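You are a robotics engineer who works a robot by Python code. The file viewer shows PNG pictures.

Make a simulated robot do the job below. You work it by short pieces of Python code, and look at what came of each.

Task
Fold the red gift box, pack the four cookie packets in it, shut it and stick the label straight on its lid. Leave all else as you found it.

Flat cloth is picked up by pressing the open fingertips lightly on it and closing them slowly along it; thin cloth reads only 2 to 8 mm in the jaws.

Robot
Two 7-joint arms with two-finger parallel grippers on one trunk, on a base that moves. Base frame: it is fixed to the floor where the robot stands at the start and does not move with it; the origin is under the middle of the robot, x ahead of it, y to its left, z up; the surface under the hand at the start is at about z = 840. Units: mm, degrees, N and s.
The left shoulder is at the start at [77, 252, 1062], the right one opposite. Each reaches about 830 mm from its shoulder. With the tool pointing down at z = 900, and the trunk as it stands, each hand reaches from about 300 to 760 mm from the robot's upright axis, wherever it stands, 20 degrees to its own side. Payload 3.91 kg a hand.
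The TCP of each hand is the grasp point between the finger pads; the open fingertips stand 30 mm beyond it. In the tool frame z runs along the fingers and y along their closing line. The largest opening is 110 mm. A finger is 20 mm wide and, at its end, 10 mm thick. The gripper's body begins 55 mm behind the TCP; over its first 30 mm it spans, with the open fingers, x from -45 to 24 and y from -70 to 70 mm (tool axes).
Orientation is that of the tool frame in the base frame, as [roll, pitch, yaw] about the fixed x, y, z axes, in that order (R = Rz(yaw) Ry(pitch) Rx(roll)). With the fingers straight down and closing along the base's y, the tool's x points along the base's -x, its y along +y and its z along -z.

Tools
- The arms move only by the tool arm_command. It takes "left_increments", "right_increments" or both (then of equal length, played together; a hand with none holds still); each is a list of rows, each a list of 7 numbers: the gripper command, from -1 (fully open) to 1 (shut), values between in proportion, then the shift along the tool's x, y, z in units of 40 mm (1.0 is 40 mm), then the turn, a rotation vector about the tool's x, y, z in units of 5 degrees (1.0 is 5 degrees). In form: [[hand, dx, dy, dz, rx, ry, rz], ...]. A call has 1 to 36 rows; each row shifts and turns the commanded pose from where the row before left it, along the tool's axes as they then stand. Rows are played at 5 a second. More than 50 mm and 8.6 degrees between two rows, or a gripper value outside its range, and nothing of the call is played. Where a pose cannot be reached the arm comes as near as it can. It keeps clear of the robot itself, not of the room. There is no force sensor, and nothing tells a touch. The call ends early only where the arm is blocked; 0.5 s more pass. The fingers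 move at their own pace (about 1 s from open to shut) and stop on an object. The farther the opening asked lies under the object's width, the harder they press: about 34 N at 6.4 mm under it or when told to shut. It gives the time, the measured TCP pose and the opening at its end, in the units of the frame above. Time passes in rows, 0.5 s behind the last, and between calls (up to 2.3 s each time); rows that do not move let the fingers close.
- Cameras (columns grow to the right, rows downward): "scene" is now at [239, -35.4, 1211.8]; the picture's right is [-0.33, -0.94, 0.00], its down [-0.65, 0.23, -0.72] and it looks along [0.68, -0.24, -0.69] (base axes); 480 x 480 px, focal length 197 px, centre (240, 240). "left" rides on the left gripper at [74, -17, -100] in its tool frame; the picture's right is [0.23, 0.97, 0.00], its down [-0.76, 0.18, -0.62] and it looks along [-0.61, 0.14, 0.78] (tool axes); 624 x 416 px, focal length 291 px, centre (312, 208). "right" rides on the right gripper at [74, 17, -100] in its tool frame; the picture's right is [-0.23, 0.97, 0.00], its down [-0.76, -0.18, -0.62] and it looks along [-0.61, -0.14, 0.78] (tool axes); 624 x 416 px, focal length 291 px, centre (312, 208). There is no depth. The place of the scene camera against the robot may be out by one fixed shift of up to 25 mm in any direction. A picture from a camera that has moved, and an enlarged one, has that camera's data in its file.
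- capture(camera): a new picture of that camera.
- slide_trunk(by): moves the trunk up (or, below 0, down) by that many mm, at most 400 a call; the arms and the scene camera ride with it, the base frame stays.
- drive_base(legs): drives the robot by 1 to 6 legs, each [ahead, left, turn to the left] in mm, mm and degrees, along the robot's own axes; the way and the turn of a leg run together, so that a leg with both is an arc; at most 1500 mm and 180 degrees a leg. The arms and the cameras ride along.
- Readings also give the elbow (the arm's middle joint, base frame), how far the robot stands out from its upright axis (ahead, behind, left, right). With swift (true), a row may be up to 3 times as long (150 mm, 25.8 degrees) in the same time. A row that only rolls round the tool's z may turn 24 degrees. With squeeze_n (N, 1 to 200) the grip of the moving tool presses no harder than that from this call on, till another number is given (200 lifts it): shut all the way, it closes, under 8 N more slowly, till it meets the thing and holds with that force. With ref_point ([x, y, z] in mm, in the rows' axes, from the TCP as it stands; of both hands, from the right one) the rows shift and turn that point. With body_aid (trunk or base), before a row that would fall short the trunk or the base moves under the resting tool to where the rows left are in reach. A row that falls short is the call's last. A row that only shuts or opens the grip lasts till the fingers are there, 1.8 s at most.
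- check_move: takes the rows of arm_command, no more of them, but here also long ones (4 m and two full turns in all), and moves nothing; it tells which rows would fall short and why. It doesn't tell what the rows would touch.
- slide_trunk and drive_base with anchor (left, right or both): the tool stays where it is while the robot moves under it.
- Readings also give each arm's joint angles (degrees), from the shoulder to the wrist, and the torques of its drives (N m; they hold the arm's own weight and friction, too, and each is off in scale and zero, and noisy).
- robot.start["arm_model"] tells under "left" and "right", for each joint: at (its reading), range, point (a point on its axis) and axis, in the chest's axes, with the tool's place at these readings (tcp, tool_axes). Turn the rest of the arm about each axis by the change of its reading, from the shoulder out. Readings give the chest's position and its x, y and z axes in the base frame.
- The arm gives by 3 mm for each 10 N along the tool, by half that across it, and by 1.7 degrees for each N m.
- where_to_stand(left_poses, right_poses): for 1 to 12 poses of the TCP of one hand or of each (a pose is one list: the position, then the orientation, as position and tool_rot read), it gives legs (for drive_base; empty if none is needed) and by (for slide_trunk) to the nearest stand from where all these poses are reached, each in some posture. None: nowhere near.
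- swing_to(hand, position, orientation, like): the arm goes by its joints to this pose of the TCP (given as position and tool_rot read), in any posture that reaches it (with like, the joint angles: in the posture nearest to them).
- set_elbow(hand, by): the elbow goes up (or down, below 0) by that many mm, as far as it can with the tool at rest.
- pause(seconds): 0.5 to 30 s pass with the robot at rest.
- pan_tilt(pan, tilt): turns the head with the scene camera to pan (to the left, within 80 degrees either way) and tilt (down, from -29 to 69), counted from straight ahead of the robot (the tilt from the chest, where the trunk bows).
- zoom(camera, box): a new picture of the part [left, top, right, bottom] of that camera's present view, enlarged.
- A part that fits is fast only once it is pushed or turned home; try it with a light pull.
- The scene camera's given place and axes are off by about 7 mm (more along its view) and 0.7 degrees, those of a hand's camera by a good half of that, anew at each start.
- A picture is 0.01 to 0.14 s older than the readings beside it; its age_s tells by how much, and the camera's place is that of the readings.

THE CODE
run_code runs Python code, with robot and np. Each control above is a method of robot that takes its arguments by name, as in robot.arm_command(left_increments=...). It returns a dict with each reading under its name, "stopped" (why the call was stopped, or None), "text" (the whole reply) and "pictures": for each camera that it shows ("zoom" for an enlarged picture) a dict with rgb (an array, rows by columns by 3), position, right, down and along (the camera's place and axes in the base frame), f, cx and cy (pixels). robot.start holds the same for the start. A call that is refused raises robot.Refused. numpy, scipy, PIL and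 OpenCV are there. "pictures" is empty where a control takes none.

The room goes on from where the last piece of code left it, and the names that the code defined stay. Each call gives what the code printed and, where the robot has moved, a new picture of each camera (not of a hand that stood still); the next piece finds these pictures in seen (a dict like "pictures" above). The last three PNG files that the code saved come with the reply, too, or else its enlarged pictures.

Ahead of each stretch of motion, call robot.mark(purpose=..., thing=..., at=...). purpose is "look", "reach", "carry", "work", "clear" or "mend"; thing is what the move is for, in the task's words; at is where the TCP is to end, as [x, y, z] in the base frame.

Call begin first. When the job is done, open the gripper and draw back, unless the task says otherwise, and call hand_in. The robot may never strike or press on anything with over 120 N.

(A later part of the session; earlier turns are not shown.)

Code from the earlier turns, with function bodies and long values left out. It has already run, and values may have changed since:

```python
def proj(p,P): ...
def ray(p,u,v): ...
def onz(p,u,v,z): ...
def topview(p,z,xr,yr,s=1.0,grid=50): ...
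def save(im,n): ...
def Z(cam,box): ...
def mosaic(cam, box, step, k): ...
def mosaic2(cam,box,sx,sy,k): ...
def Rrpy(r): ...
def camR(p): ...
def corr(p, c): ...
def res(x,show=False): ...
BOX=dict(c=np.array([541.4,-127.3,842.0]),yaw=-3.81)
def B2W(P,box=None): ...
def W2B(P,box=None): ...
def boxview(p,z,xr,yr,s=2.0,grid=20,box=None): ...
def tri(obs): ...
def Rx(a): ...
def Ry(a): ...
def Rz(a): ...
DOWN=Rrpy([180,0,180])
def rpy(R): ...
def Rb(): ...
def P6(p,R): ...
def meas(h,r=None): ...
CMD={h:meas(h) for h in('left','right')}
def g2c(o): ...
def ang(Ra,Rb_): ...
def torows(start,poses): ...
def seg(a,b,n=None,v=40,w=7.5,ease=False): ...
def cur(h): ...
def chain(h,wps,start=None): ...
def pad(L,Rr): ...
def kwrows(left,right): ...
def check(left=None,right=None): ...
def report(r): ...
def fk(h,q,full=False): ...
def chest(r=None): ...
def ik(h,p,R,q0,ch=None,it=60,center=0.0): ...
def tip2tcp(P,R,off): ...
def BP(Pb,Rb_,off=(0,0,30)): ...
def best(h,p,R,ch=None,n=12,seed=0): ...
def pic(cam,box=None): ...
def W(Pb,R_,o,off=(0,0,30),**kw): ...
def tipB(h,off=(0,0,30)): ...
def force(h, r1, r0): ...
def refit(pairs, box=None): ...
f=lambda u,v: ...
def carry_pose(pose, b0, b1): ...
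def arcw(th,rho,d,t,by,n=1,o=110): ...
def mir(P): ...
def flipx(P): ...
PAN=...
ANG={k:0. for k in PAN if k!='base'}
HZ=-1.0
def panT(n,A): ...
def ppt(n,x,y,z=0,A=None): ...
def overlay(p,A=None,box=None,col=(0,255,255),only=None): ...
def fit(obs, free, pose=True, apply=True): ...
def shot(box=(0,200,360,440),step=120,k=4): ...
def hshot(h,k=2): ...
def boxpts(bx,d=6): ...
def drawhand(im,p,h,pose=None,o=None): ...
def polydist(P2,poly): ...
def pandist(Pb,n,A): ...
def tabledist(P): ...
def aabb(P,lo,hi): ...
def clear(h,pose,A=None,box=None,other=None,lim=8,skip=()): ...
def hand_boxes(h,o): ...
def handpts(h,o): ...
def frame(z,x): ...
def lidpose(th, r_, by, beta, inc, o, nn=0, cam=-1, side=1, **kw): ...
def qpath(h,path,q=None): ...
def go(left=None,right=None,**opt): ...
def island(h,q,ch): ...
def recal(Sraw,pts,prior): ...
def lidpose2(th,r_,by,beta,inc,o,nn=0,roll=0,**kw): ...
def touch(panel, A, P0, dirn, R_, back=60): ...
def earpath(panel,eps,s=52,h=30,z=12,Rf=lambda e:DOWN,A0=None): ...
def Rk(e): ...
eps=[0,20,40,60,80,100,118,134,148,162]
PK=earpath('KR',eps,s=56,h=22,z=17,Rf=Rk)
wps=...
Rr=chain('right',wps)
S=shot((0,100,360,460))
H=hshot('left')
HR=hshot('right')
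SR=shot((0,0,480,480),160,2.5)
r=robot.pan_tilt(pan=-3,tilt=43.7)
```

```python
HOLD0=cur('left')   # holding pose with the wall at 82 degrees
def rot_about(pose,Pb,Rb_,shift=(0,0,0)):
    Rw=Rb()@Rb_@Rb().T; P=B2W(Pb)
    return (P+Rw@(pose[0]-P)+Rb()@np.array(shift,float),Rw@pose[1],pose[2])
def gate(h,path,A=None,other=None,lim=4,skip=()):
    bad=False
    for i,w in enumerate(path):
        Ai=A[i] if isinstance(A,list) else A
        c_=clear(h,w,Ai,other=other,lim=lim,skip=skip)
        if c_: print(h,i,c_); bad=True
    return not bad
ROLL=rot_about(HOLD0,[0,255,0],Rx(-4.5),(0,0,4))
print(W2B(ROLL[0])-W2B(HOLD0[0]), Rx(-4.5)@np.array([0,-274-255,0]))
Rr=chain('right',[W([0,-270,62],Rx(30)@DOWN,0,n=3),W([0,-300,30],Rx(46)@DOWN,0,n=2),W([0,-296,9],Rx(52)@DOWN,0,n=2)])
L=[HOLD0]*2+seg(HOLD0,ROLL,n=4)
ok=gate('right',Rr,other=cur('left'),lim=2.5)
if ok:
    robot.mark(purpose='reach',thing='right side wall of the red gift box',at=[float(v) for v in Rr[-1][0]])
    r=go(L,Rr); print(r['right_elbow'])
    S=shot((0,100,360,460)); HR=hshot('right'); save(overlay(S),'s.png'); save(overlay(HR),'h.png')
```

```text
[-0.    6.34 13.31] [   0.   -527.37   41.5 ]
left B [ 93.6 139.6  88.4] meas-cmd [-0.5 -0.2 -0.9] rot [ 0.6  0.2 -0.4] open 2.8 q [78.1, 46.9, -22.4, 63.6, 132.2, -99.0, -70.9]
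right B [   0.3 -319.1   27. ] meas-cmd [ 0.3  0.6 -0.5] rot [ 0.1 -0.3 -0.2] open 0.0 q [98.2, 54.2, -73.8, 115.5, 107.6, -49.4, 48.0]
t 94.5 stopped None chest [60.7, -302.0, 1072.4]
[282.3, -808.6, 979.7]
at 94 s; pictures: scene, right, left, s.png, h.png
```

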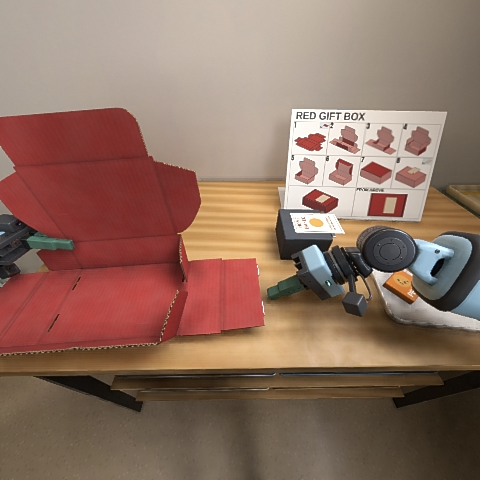

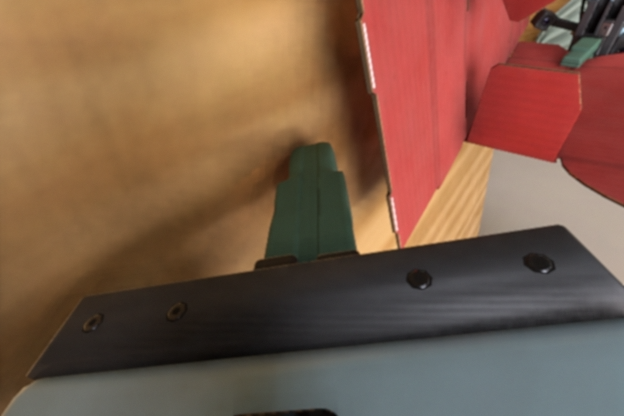

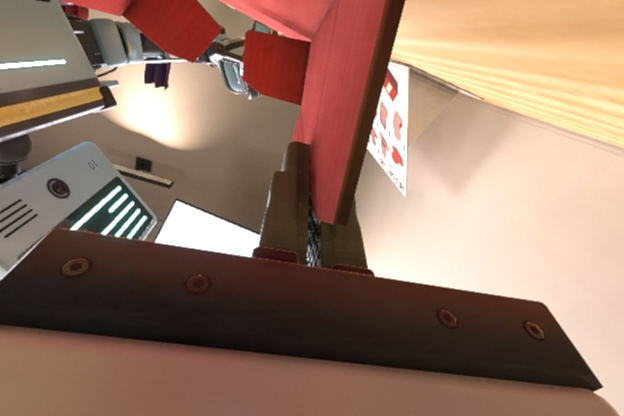

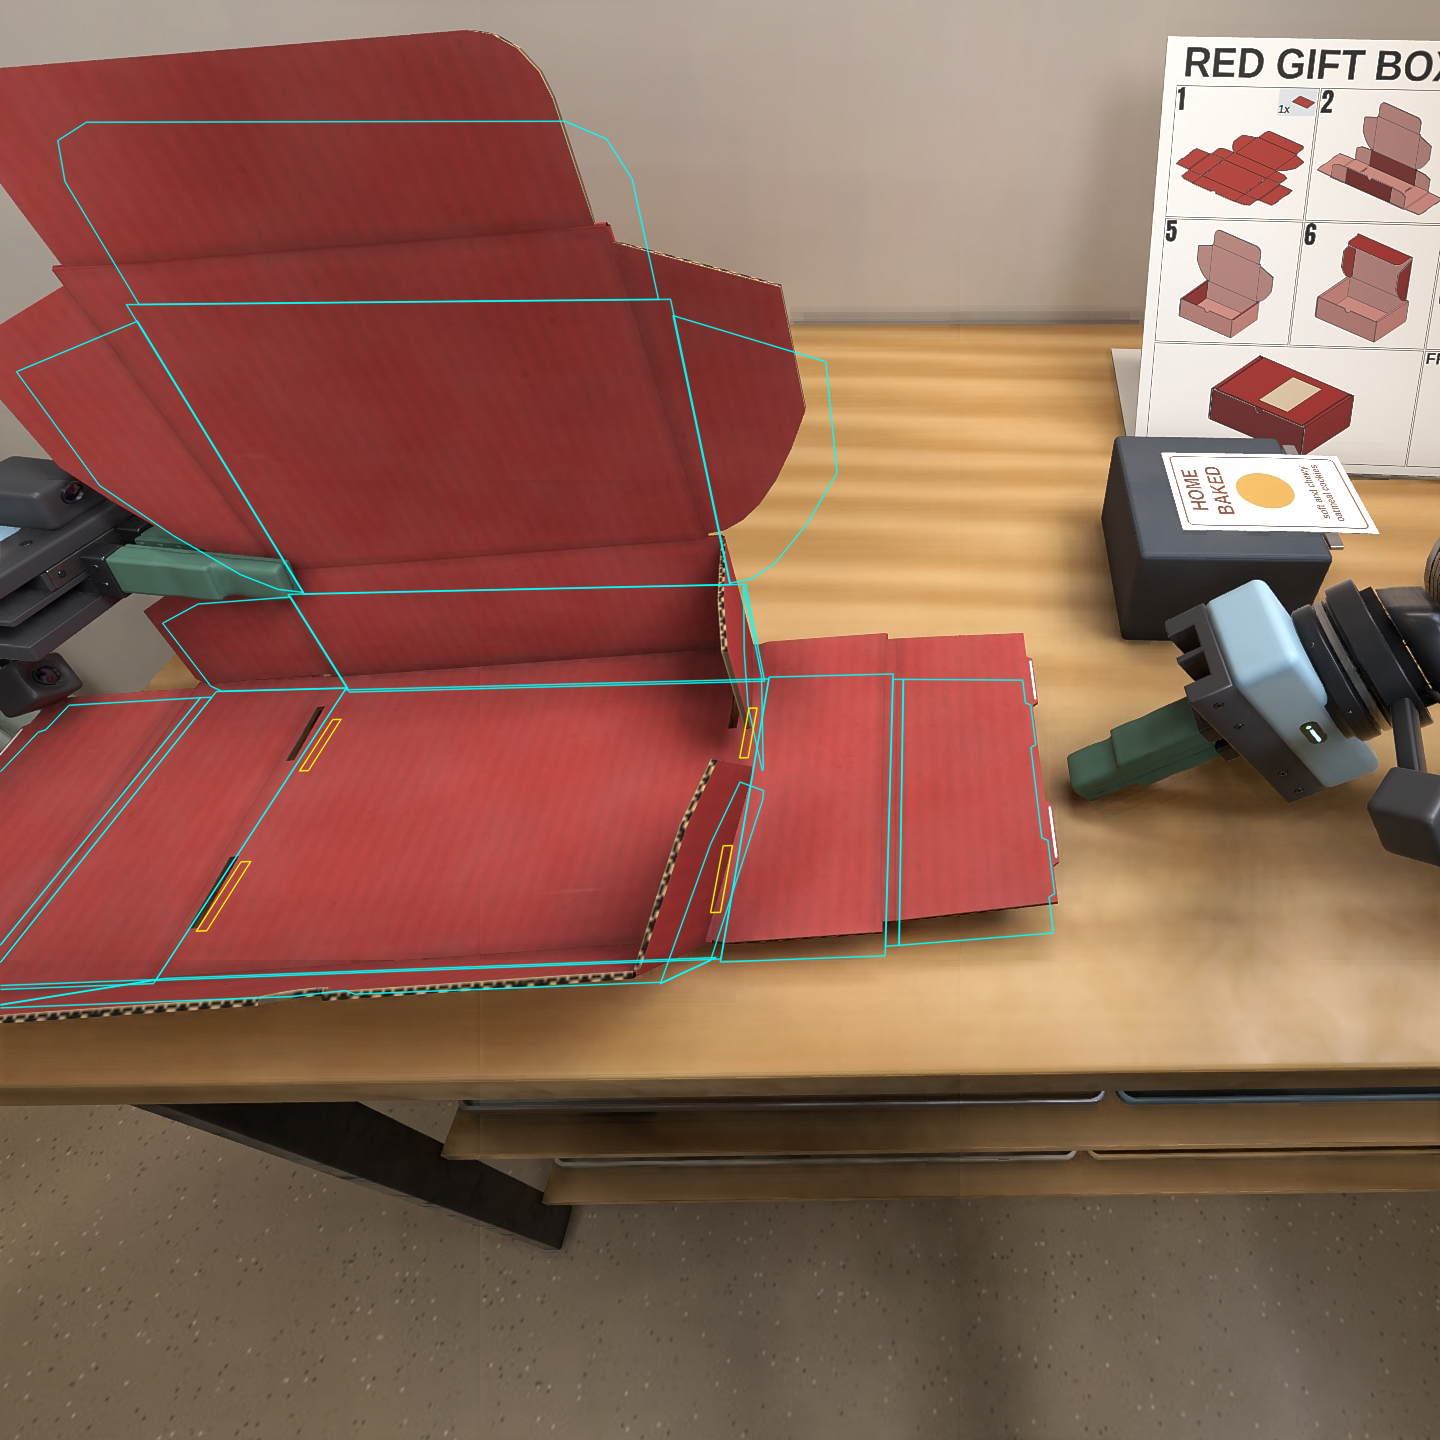

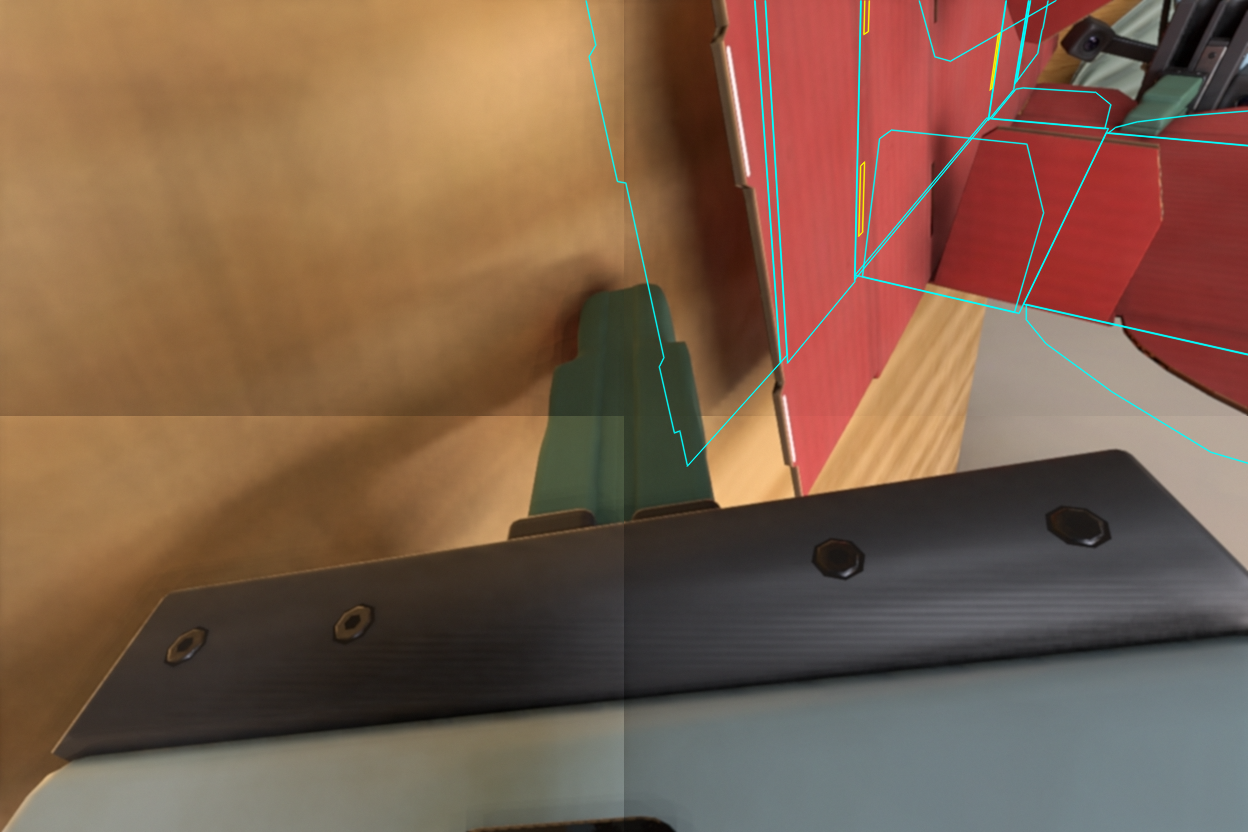

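```python
def sidepath(side,states,bx=0):
    # states: (outer angle, psi, d along inner wall, lean)
    sy=1 if side=='L' else -1; out=[]
    for al,psi,d,lam in states:
        A=dict(ANG); A['O'+side]=al; A['S'+side]=psi/2; A['I'+side]=psi/2
        P=ppt('I'+side,bx,sy*(203+d),-1.2,A); nrm=ppt('I'+side,bx,sy*(203+d),-2.2,A)-P
        R_=Rx(-sy*lam)@DOWN
        out.append((touch('I'+side,A,P,nrm,R_),R_,A))
    return out
sts=[(20,4,44,52),(28,6,45,52),(36,8,46,52),(44,8,47,51),(52,8,48,50),(60,8,48,49)]
SP=sidepath('R',sts)
for s_,(P,R_,A) in zip(sts,SP): print(s_,P.round(),clear('right',W(P,R_,0),A,lim=6))
Rr=chain('right',[W([0,-256,10],Rx(52)@DOWN,0,n=3),W([0,-248,20],Rx(52)@DOWN,0,n=1)]+[W(P,R_,0,n=1) for P,R_,A in SP])
L=[ROLL]*3+seg(ROLL,HOLD0,n=3)
robot.mark(purpose='work',thing='right side wall of the red gift box',at=[float(v) for v in Rr[-1][0]])
r=go(L,Rr)
ANG.update(OR=60,SR=4,IR=4)
S=shot((0,100,360,460)); H=hshot('left'); HR=hshot('right'); save(overlay(S),'s.png'); save(np.vstack([overlay(H),overlay(HR)]),'h.png')
```

```text
(20, 4, 44, 52) [   0. -248.   23.] {'tip-IR': 5.7, 'fing-IR': 0.0}
(28, 6, 45, 52) [   0. -241.   47.] {'tip-IR': 4.8, 'fing-IR': 0.0}
(36, 8, 46, 52) [   0. -228.   70.] {'tip-IR': 0.0, 'fing-IR': 1.3}
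(44, 8, 47, 51) [   0. -218.   85.] {'tip-IR': 0.0, 'fing-IR': 3.7}
(52, 8, 48, 50) [   0. -206.   98.] {'tip-IR': 0.1}
(60, 8, 48, 49) [   0. -190.  109.] {'tip-IR': 0.0}
left B [ 93.4 133.6  75.9] meas-cmd [-0.7  0.2 -0.1] rot [-0.3  0.1 -0.1] open 2.8 q [78.1, 47.7, -24.5, 65.2, 130.2, -97.4, -71.4]
right B [  -0.8 -211.7  127.9] meas-cmd [-0.8  1.  -1. ] rot [-0.1  0.1 -0. ] open 0.0 q [114.4, 36.6, -74.2, 113.3, 101.3, -55.2, 73.2]
t 96.9 stopped None chest [60.4, -300.6, 1071.8]
at 97 s; pictures: scene, right, left, s.png, h.png
```

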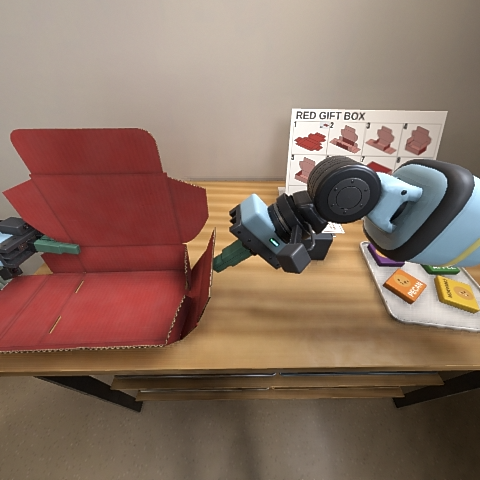

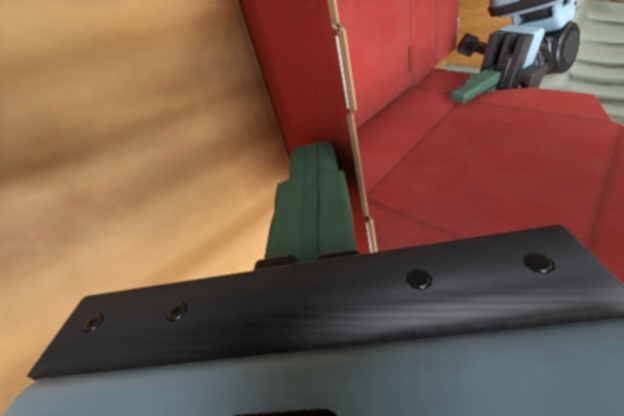

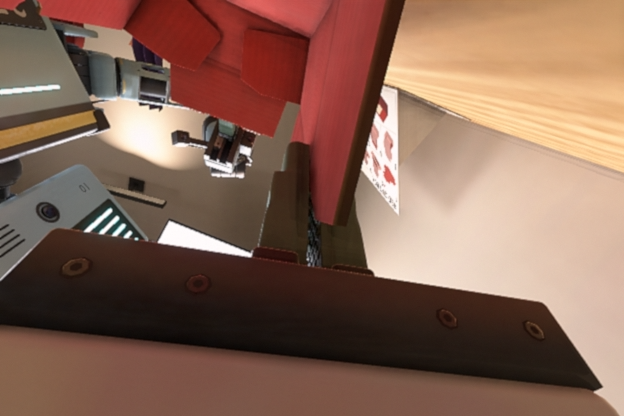

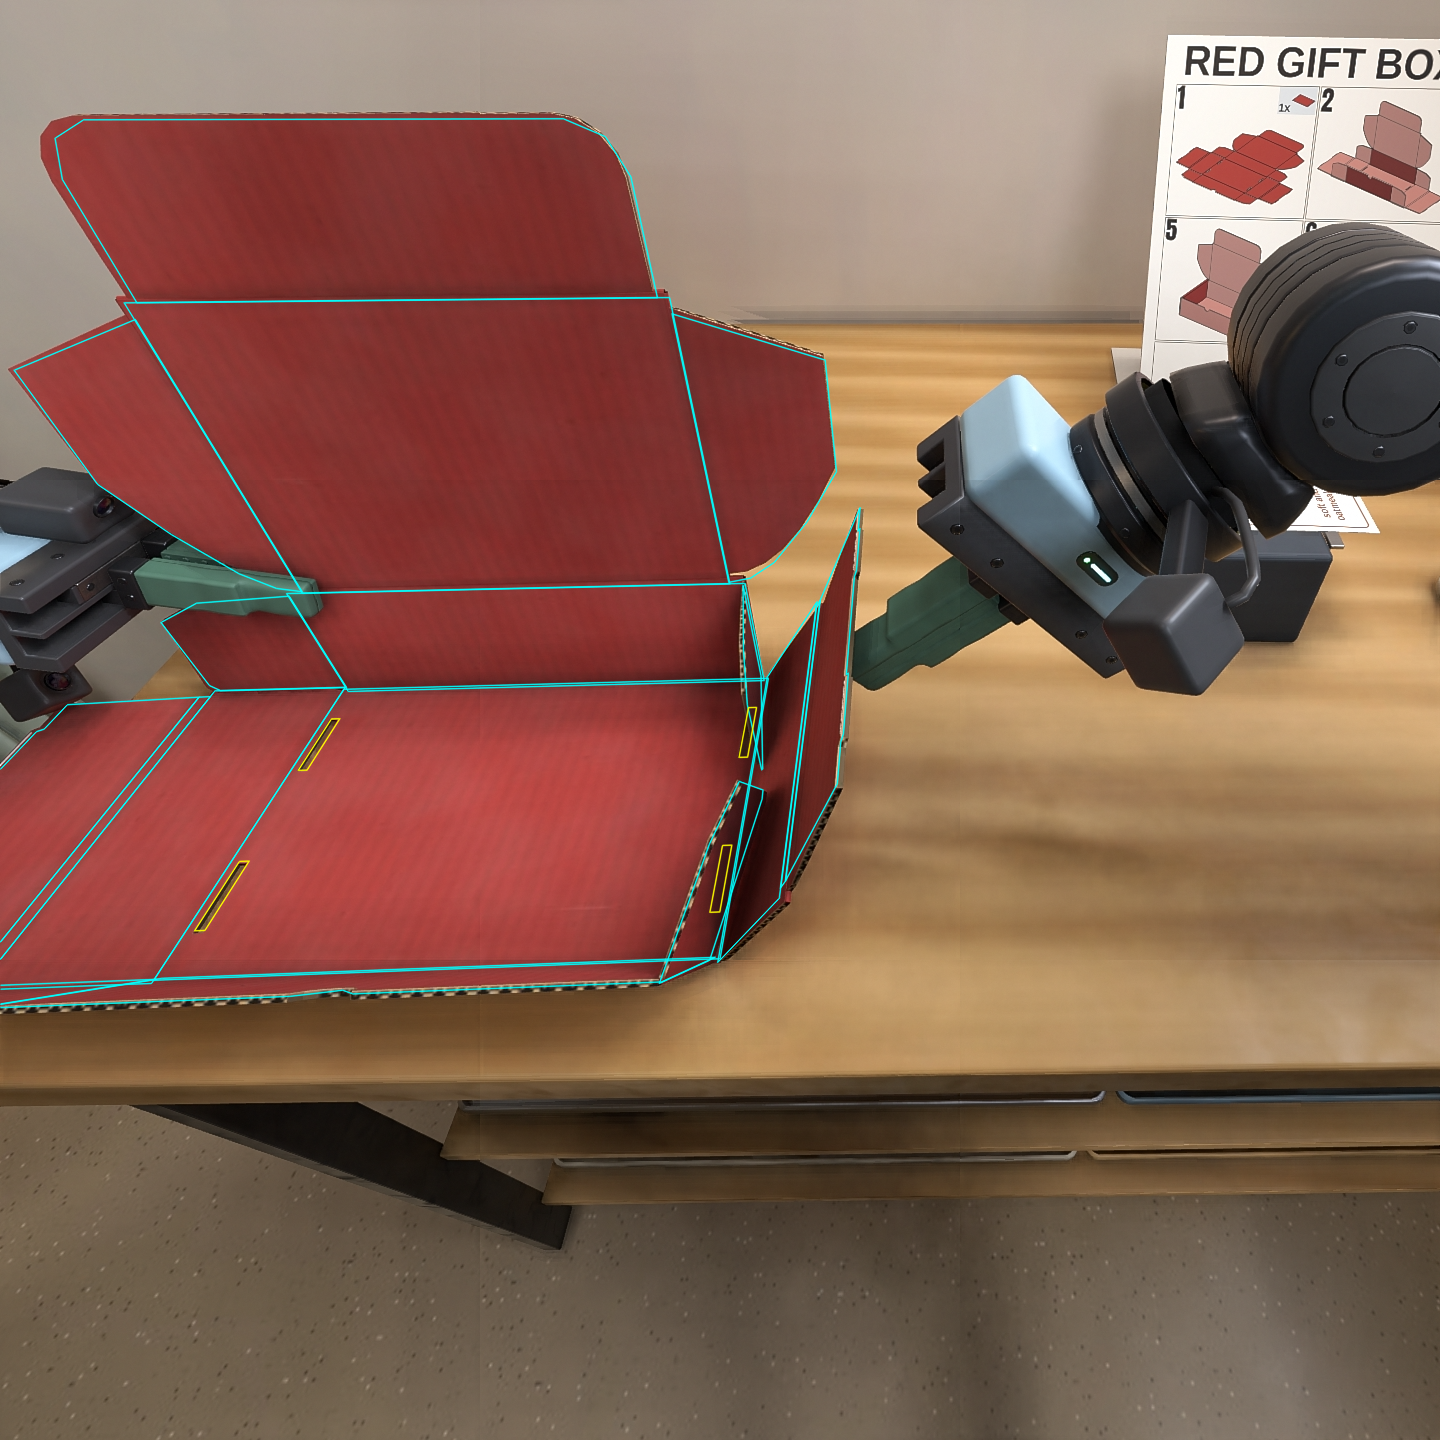

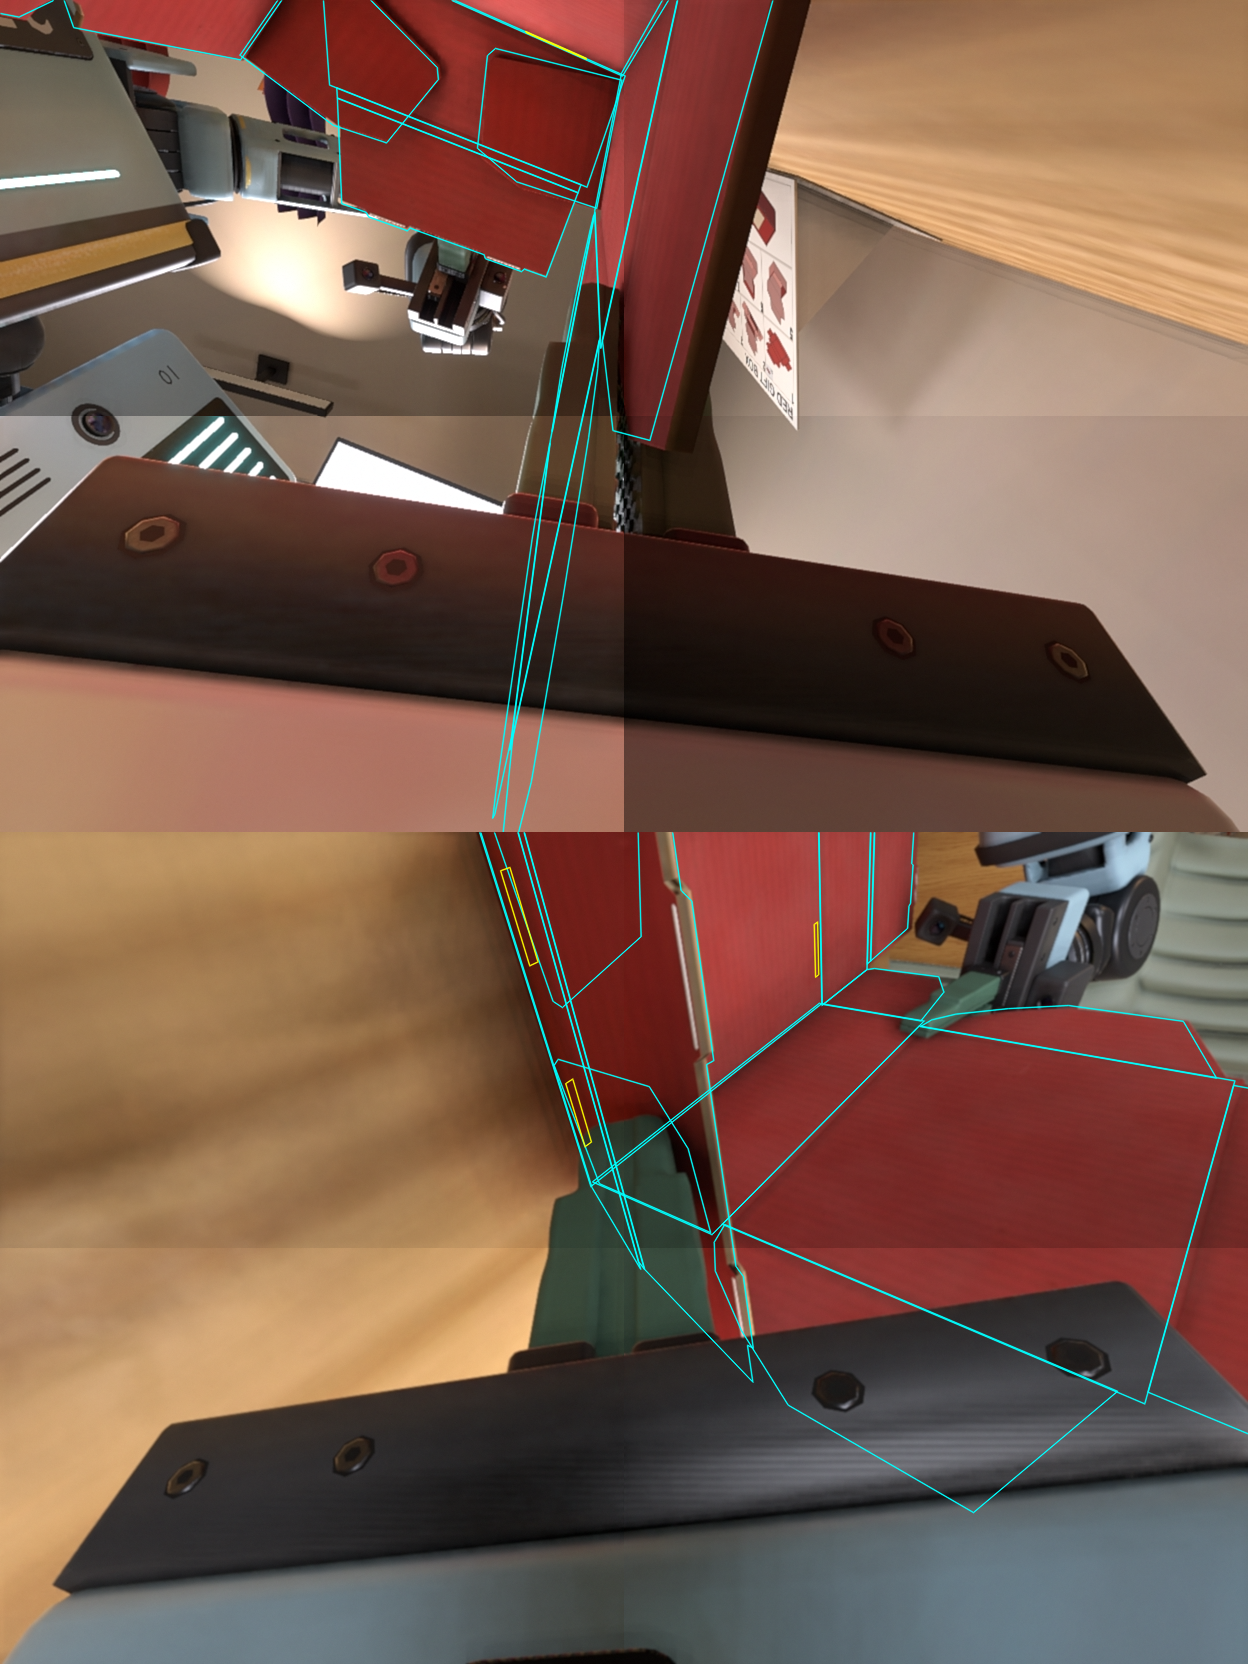

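```python
def rollpose(side,psi,lam,uA,d=50,bx=0,al=90,**kw):
    sy=1 if side=='L' else -1
    a=np.radians(psi); l=np.radians(lam)
    H2=np.array([6.2*np.sin(a/2),HZ+73.8+6.2*np.cos(a/2)])       # (u inward, z)
    Q=H2+d*np.array([np.sin(a),np.cos(a)])+1.5*np.array([-np.cos(a),np.sin(a)])
    yt=np.array([np.cos(l),np.sin(l)])                            # closing line, toward the inner finger
    if psi<90-lam: Q=Q-8*yt*min(1,(90-lam-psi)/12)
    o=(Q[0]-uA)/np.cos(l); C=Q-o/2*yt
    return W([bx,sy*(123-C[0]),C[1]],Rx(-sy*lam)@DOWN,o,**kw)
HOLD88=rot_about(HOLD0,[79,0,HZ],Ry(-6))
SP=sidepath('R',[(70,9,48,46),(80,11,48,42),(89,16,48,37)])
wps=[W(P,R_,0,n=1) for P,R_,A in SP]
As=[dict(A) for P,R_,A in SP]
for psi,lam,uA in [(32,32,-2),(47,28,-7),(62,24,-8),(76,21,-7),(90,18,-4)]:
    wps.append(rollpose('R',psi,lam,uA,n=1)); As.append(dict(ANG,OR=90,SR=psi/2,IR=psi/2,K=88,KR=90,FR=90,F=75))
for w,A in zip(wps,As): print(W2B(w[0]+w[1]@[0,0,30]).round(),round(w[2]),clear('right',w,A,other=HOLD88,lim=6))
Rr=chain('right',wps); L=[HOLD0]*2+seg(HOLD0,HOLD88,n=2)
check(L,Rr)
```

```text
[   0. -168.  120.] 0 {'tip-IR': 0.0}
[   0. -145.  126.] 0 {'tip-IR': 0.2}
[   0. -118.  127.] 0 {'tip-IR': 0.0}
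[  -0. -114.  111.] 26 {'tip-IR': 0.0}
[  -0. -111.  100.] 43 {'tip-IR': 0.0}
[   0. -105.   90.] 57 {'tip-IR': 0.0}
[   0. -101.   80.] 63 {'tip-OR': 5.3, 'tip-IR': 0.0}
[  0. -98.  69.] 61 {'tip-KR': 5.5, 'tip-OR': 2.3, 'tip-IR': 0.0}
every row is in reach
at 97 s; pictures: scene
```

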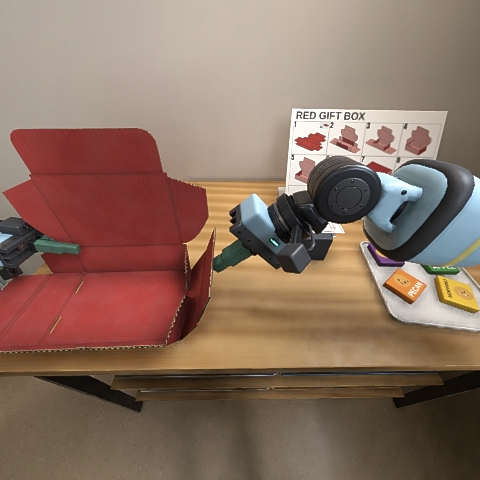

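```python
import inspect
print(len(L),len(Rr))
for a in Rr: print(np.round(W2B(a[0]+a[1]@np.array([0,0,30.])),1), np.round(a[1][:,2],2), round(a[2],1))
print(ANG, BOX)
im=shot((0,100,360,460))
```

```text
4 8
[   0.  -168.1  119.7] [ 0.    0.72 -0.69] 0.0
[   0.  -144.7  126. ] [ 0.    0.67 -0.74] 0.0
[   0.  -118.1  127.2] [ 0.   0.6 -0.8] 0.0
[  -0.  -113.9  110.8] [ 0.    0.53 -0.85] 26.1
[  -0.  -111.    99.8] [ 0.    0.47 -0.88] 43.0
[   0.  -104.9   90.2] [ 0.    0.41 -0.91] 57.1
[   0.  -100.5   79.9] [ 0.    0.36 -0.93] 63.2
[  0.  -97.8  69.2] [ 0.    0.31 -0.95] 61.4
{'F': 64, 'K': np.float64(82.04934862012347), 'lid': 0, 'T': 0, 'WL': 0, 'WR': 0.0, 'KL': 0, 'KR': 80, 'FL': 0, 'FR': np.float64(74.14885389188211), 'OL': 0.0, 'SL': 0.0, 'IL': 0.0, 'OR': 60, 'SR': 4, 'IR': 4} {'c': array([466.83, -89.53, 842.3 ]), 'yaw': np.float64(-0.386986215456901)}
at 97 s; pictures: 614_zoom.png, 615_zoom.png, 616_zoom.png
```

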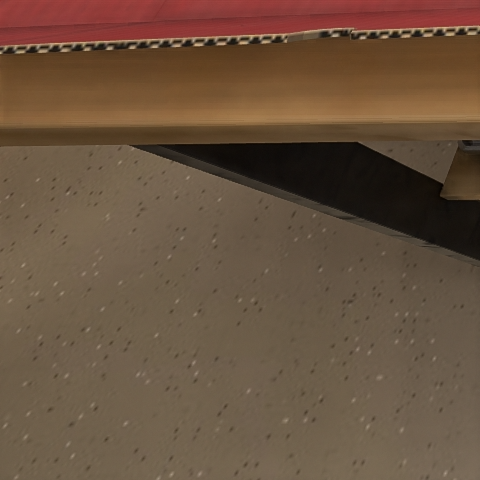

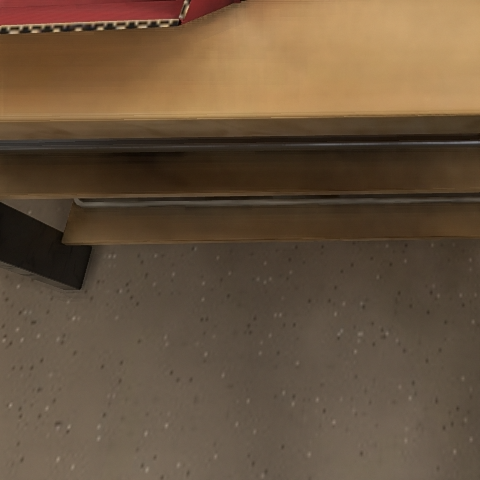

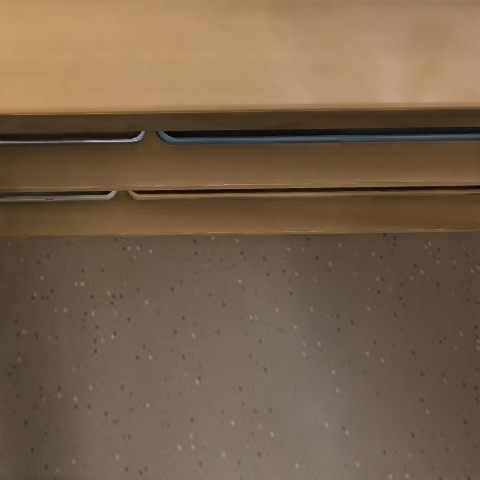

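```python
save(overlay(im),'a.png')
hr=hshot('right'); save(overlay(hr),'b.png')
hl=hshot('left'); save(overlay(hl),'c.png')
print(PAN); print(HZ)
```

```text
{'base': (None, None, None, [(-79, -123), (79, -123), (79, 123), (-79, 123)]), 'F': ('base', (-79, 0), (0, 1, 0), [(-79, -120.5), (-151.8, -120.5), (-151.8, -11), (-141, 0), (-151.8, 11), (-151.8, 120.5), (-79, 120.5)]), 'K': ('base', (79, 0), (0, -1, 0), [(79, -120.5), (151.5, -120.5), (151.5, 120.5), (79, 120.5)]), 'lid': ('K', (151.5, 0), (0, -1, 0), [(151.5, -112.4), (305, -112.4), (305, 112.4), (151.5, 112.4)]), 'T': ('lid', (305, 0), (0, -1, 0), [(305, -107.3), (352, -107.3), (366, -101), (372, -87), (372, 87), (366, 101), (352, 107.3), (305, 107.3)]), 'WL': ('lid', (0, 112), (1, 0, 0), [(152.5, 112), (155, 124), (165, 138), (190, 158), (219.2, 175.7), (276.4, 175.7), (298, 112)]), 'WR': ('lid', (0, -112), (-1, 0, 0), [(152.5, -112), (155, -124), (165, -138), (190, -158), (219.2, -175.7), (276.4, -175.7), (298, -112)]), 'KL': ('K', (0, 120), (1, 0, 0), [(82.3, 120), (82.3, 191), (86.5, 195), (133.8, 195), (146.4, 169.5), (149.7, 120)]), 'KR': ('K', (0, -120), (-1, 0, 0), [(82.3, -120), (82.3, -191), (86.5, -195), (133.8, -195), (146.4, -169.5), (149.7, -120)]), 'FL': ('F', (0, 120), (1, 0, 0), [(-82.3, 120), (-82.3, 191), (-86.5, 195), (-133.8, 195), (-146.4, 169.5), (-149.7, 120)]), 'FR': ('F', (0, -120), (-1, 0, 0), [(-82.3, -120), (-82.3, -191), (-86.5, -195), (-133.8, -195), (-146.4, -169.5), (-149.7, -120)]), 'OL': ('base', (0, 123), (1, 0, 0), [(-80.3, 123), (-80.3, 196.8), (80.3, 196.8), (80.3, 123)]), 'SL': ('OL', (0, 196.8), (1, 0, 0), [(-76.2, 196.8), (-76, 203), (76, 203), (76.2, 196.8)]), 'IL': ('SL', (0, 203), (1, 0, 0), [(-76, 203), (-73.1, 274.1), (-56.5, 274.1), (-55, 277), (-28, 277), (-26.5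, 274.1), (26.5, 274.1), (28, 277), (55, 277), (56.5, 274.1), (73.1, 274.1), (76, 203)]), 'OR': ('base', (0, -123), (-1, 0, 0), [(-80.3, -123), (-80.3, -196.8), (80.3, -196.8), (80.3, -123)]), 'SR': ('OR', (0, -196.8), (-1, 0, 0), [(-76.2, -196.8), (-76, -203), (76, -203), (76.2, -196.8)]), 'IR': ('SR', (0, -203), (-1, 0, 0), [(-76, -203), (-73.1, -274.1), (-56.5, -274.1), (-55, -277), (-28, -277), (-26.5, -274.1), (26.5, -274.1), (28, -277), (55, -277), (56.5, -274.1), (73.1, -274.1), (76, -203)])}
-1.0
at 97 s; pictures: a.png, b.png, c.png
```

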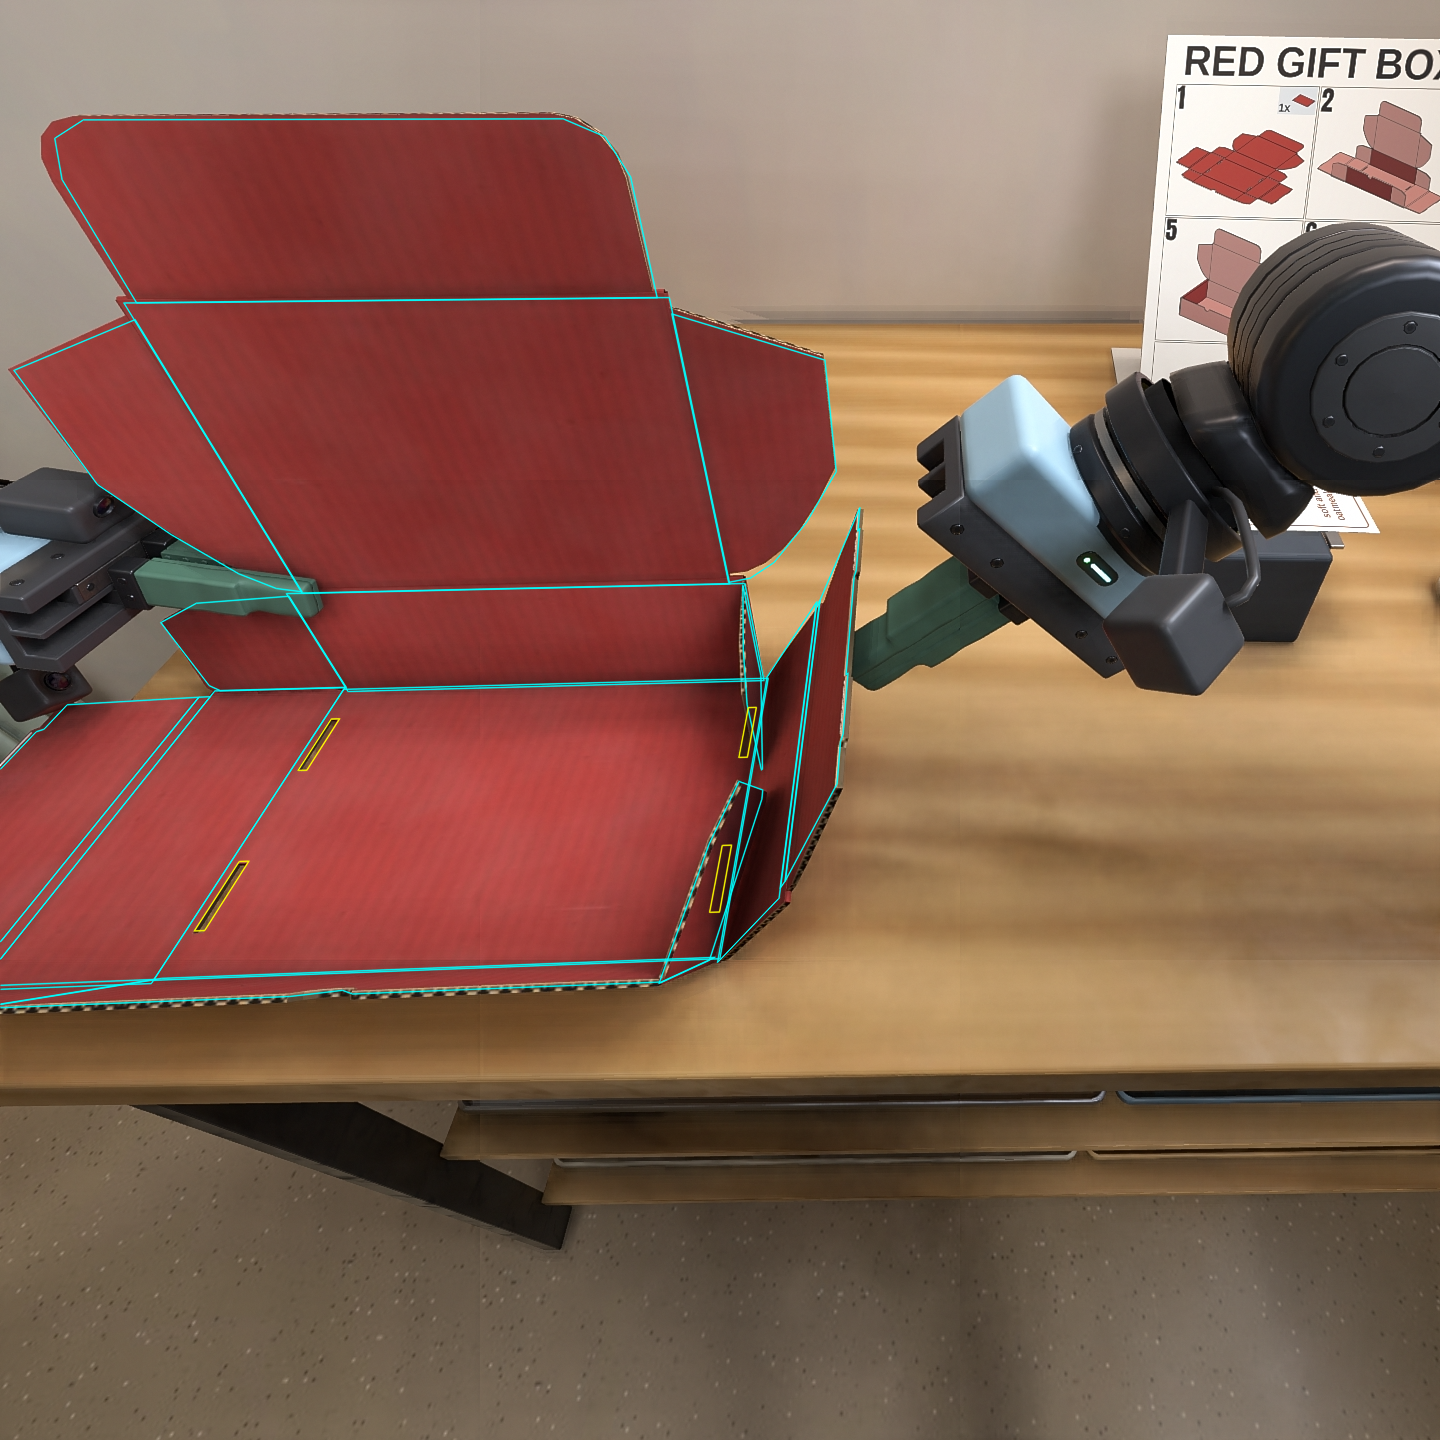

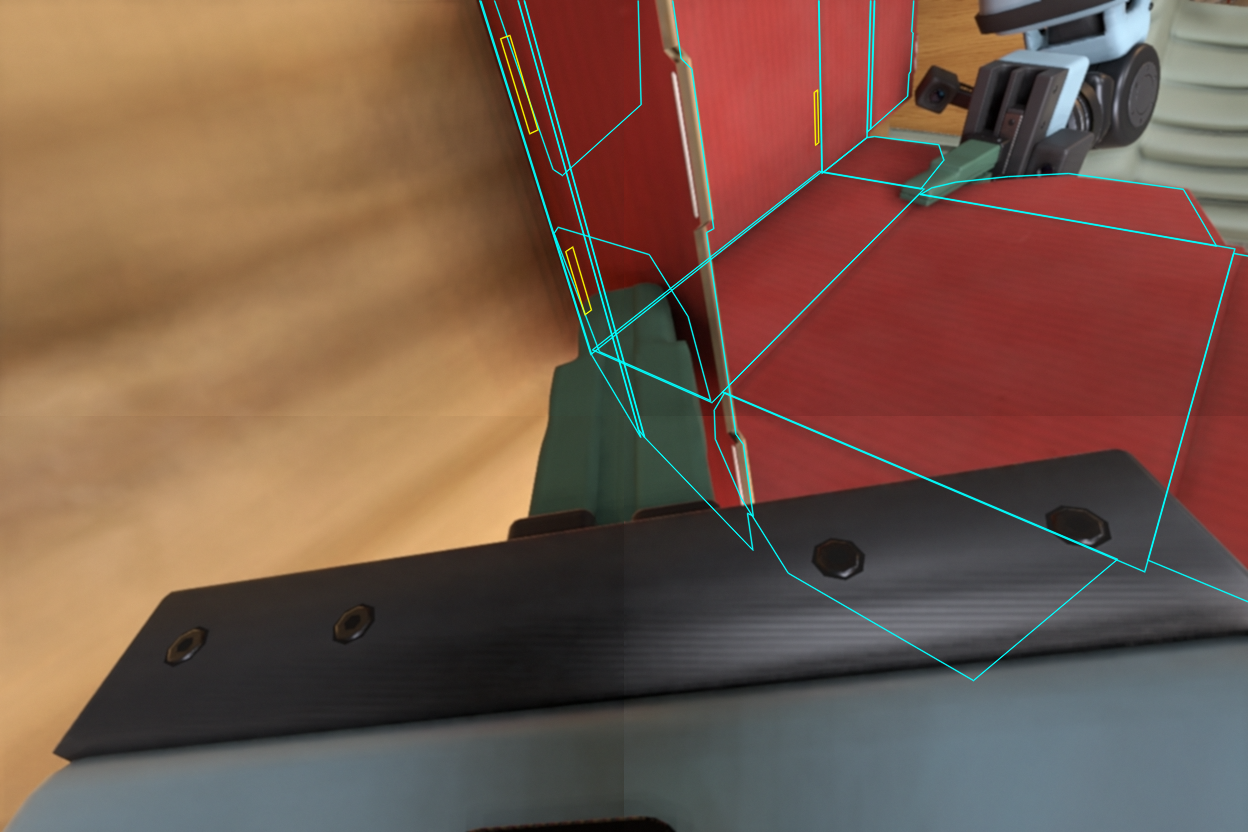

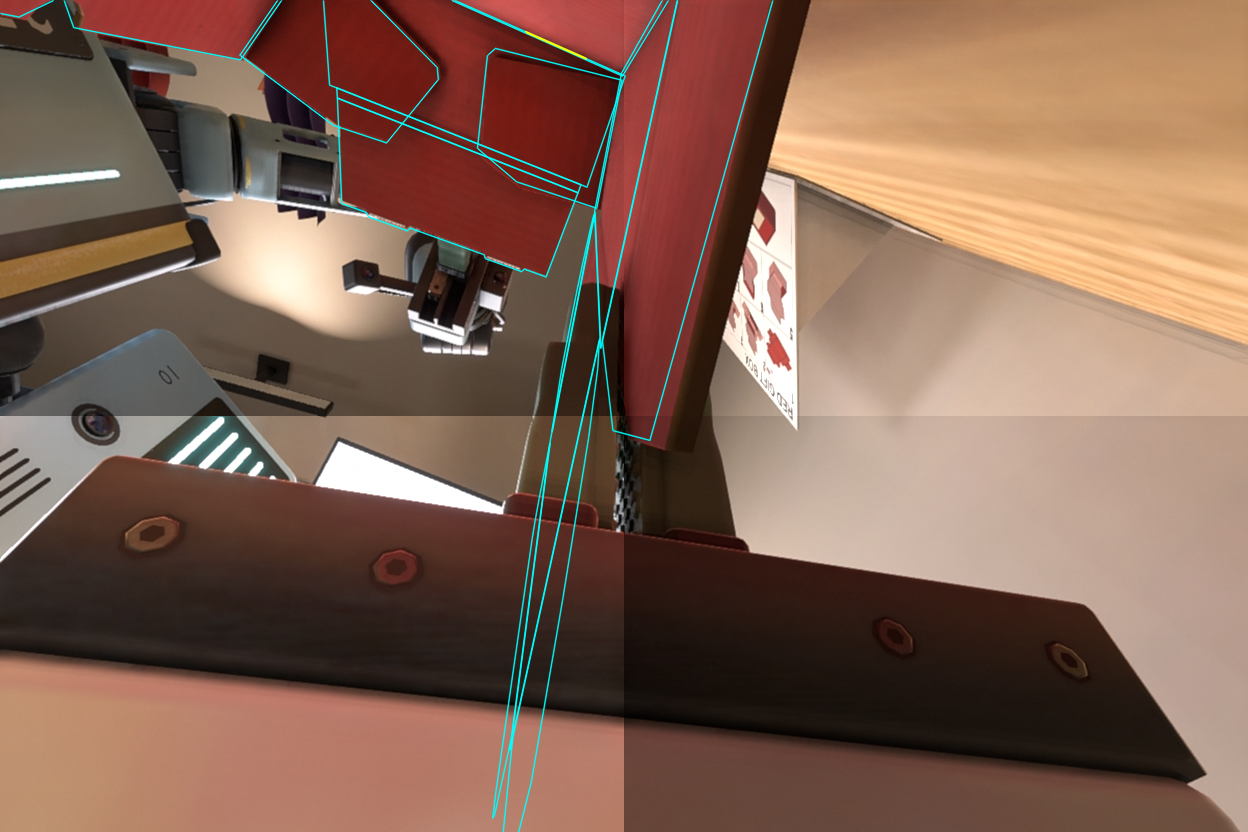

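```python
robot.mark(purpose='work',thing='right side wall of the red gift box',at=[float(x) for x in Rr[-1][0]])
r=go(L,Rr)
ANG.update(OR=90,SR=45,IR=45,K=88,KR=90,FR=90,F=78)
im=shot((0,100,360,460)); save(overlay(im),'a.png')
hr=hshot('right'); save(overlay(hr),'b.png')
hl=hshot('left'); save(overlay(hl),'c.png')
```

```text
left B [ 83.8 133.1  76.3] meas-cmd [-2.2 -0.3 -0.8] rot [-0.1  0.2 -0.2] open 2.8 q [74.5, 48.6, -22.4, 68.6, 129.8, -95.6, -76.7]
right B [  -1.8 -106.6  104.8] meas-cmd [-1.8  0.5  7.1] rot [ 1.1 -0.4 -0.2] open 62.5 q [127.6, 6.4, -86.1, 91.2, 96.7, -75.2, 85.7]
t 99.5 stopped None chest [59.2, -300.7, 1075.8]
at 101 s; pictures: scene, right, left, a.png, b.png, c.png
```

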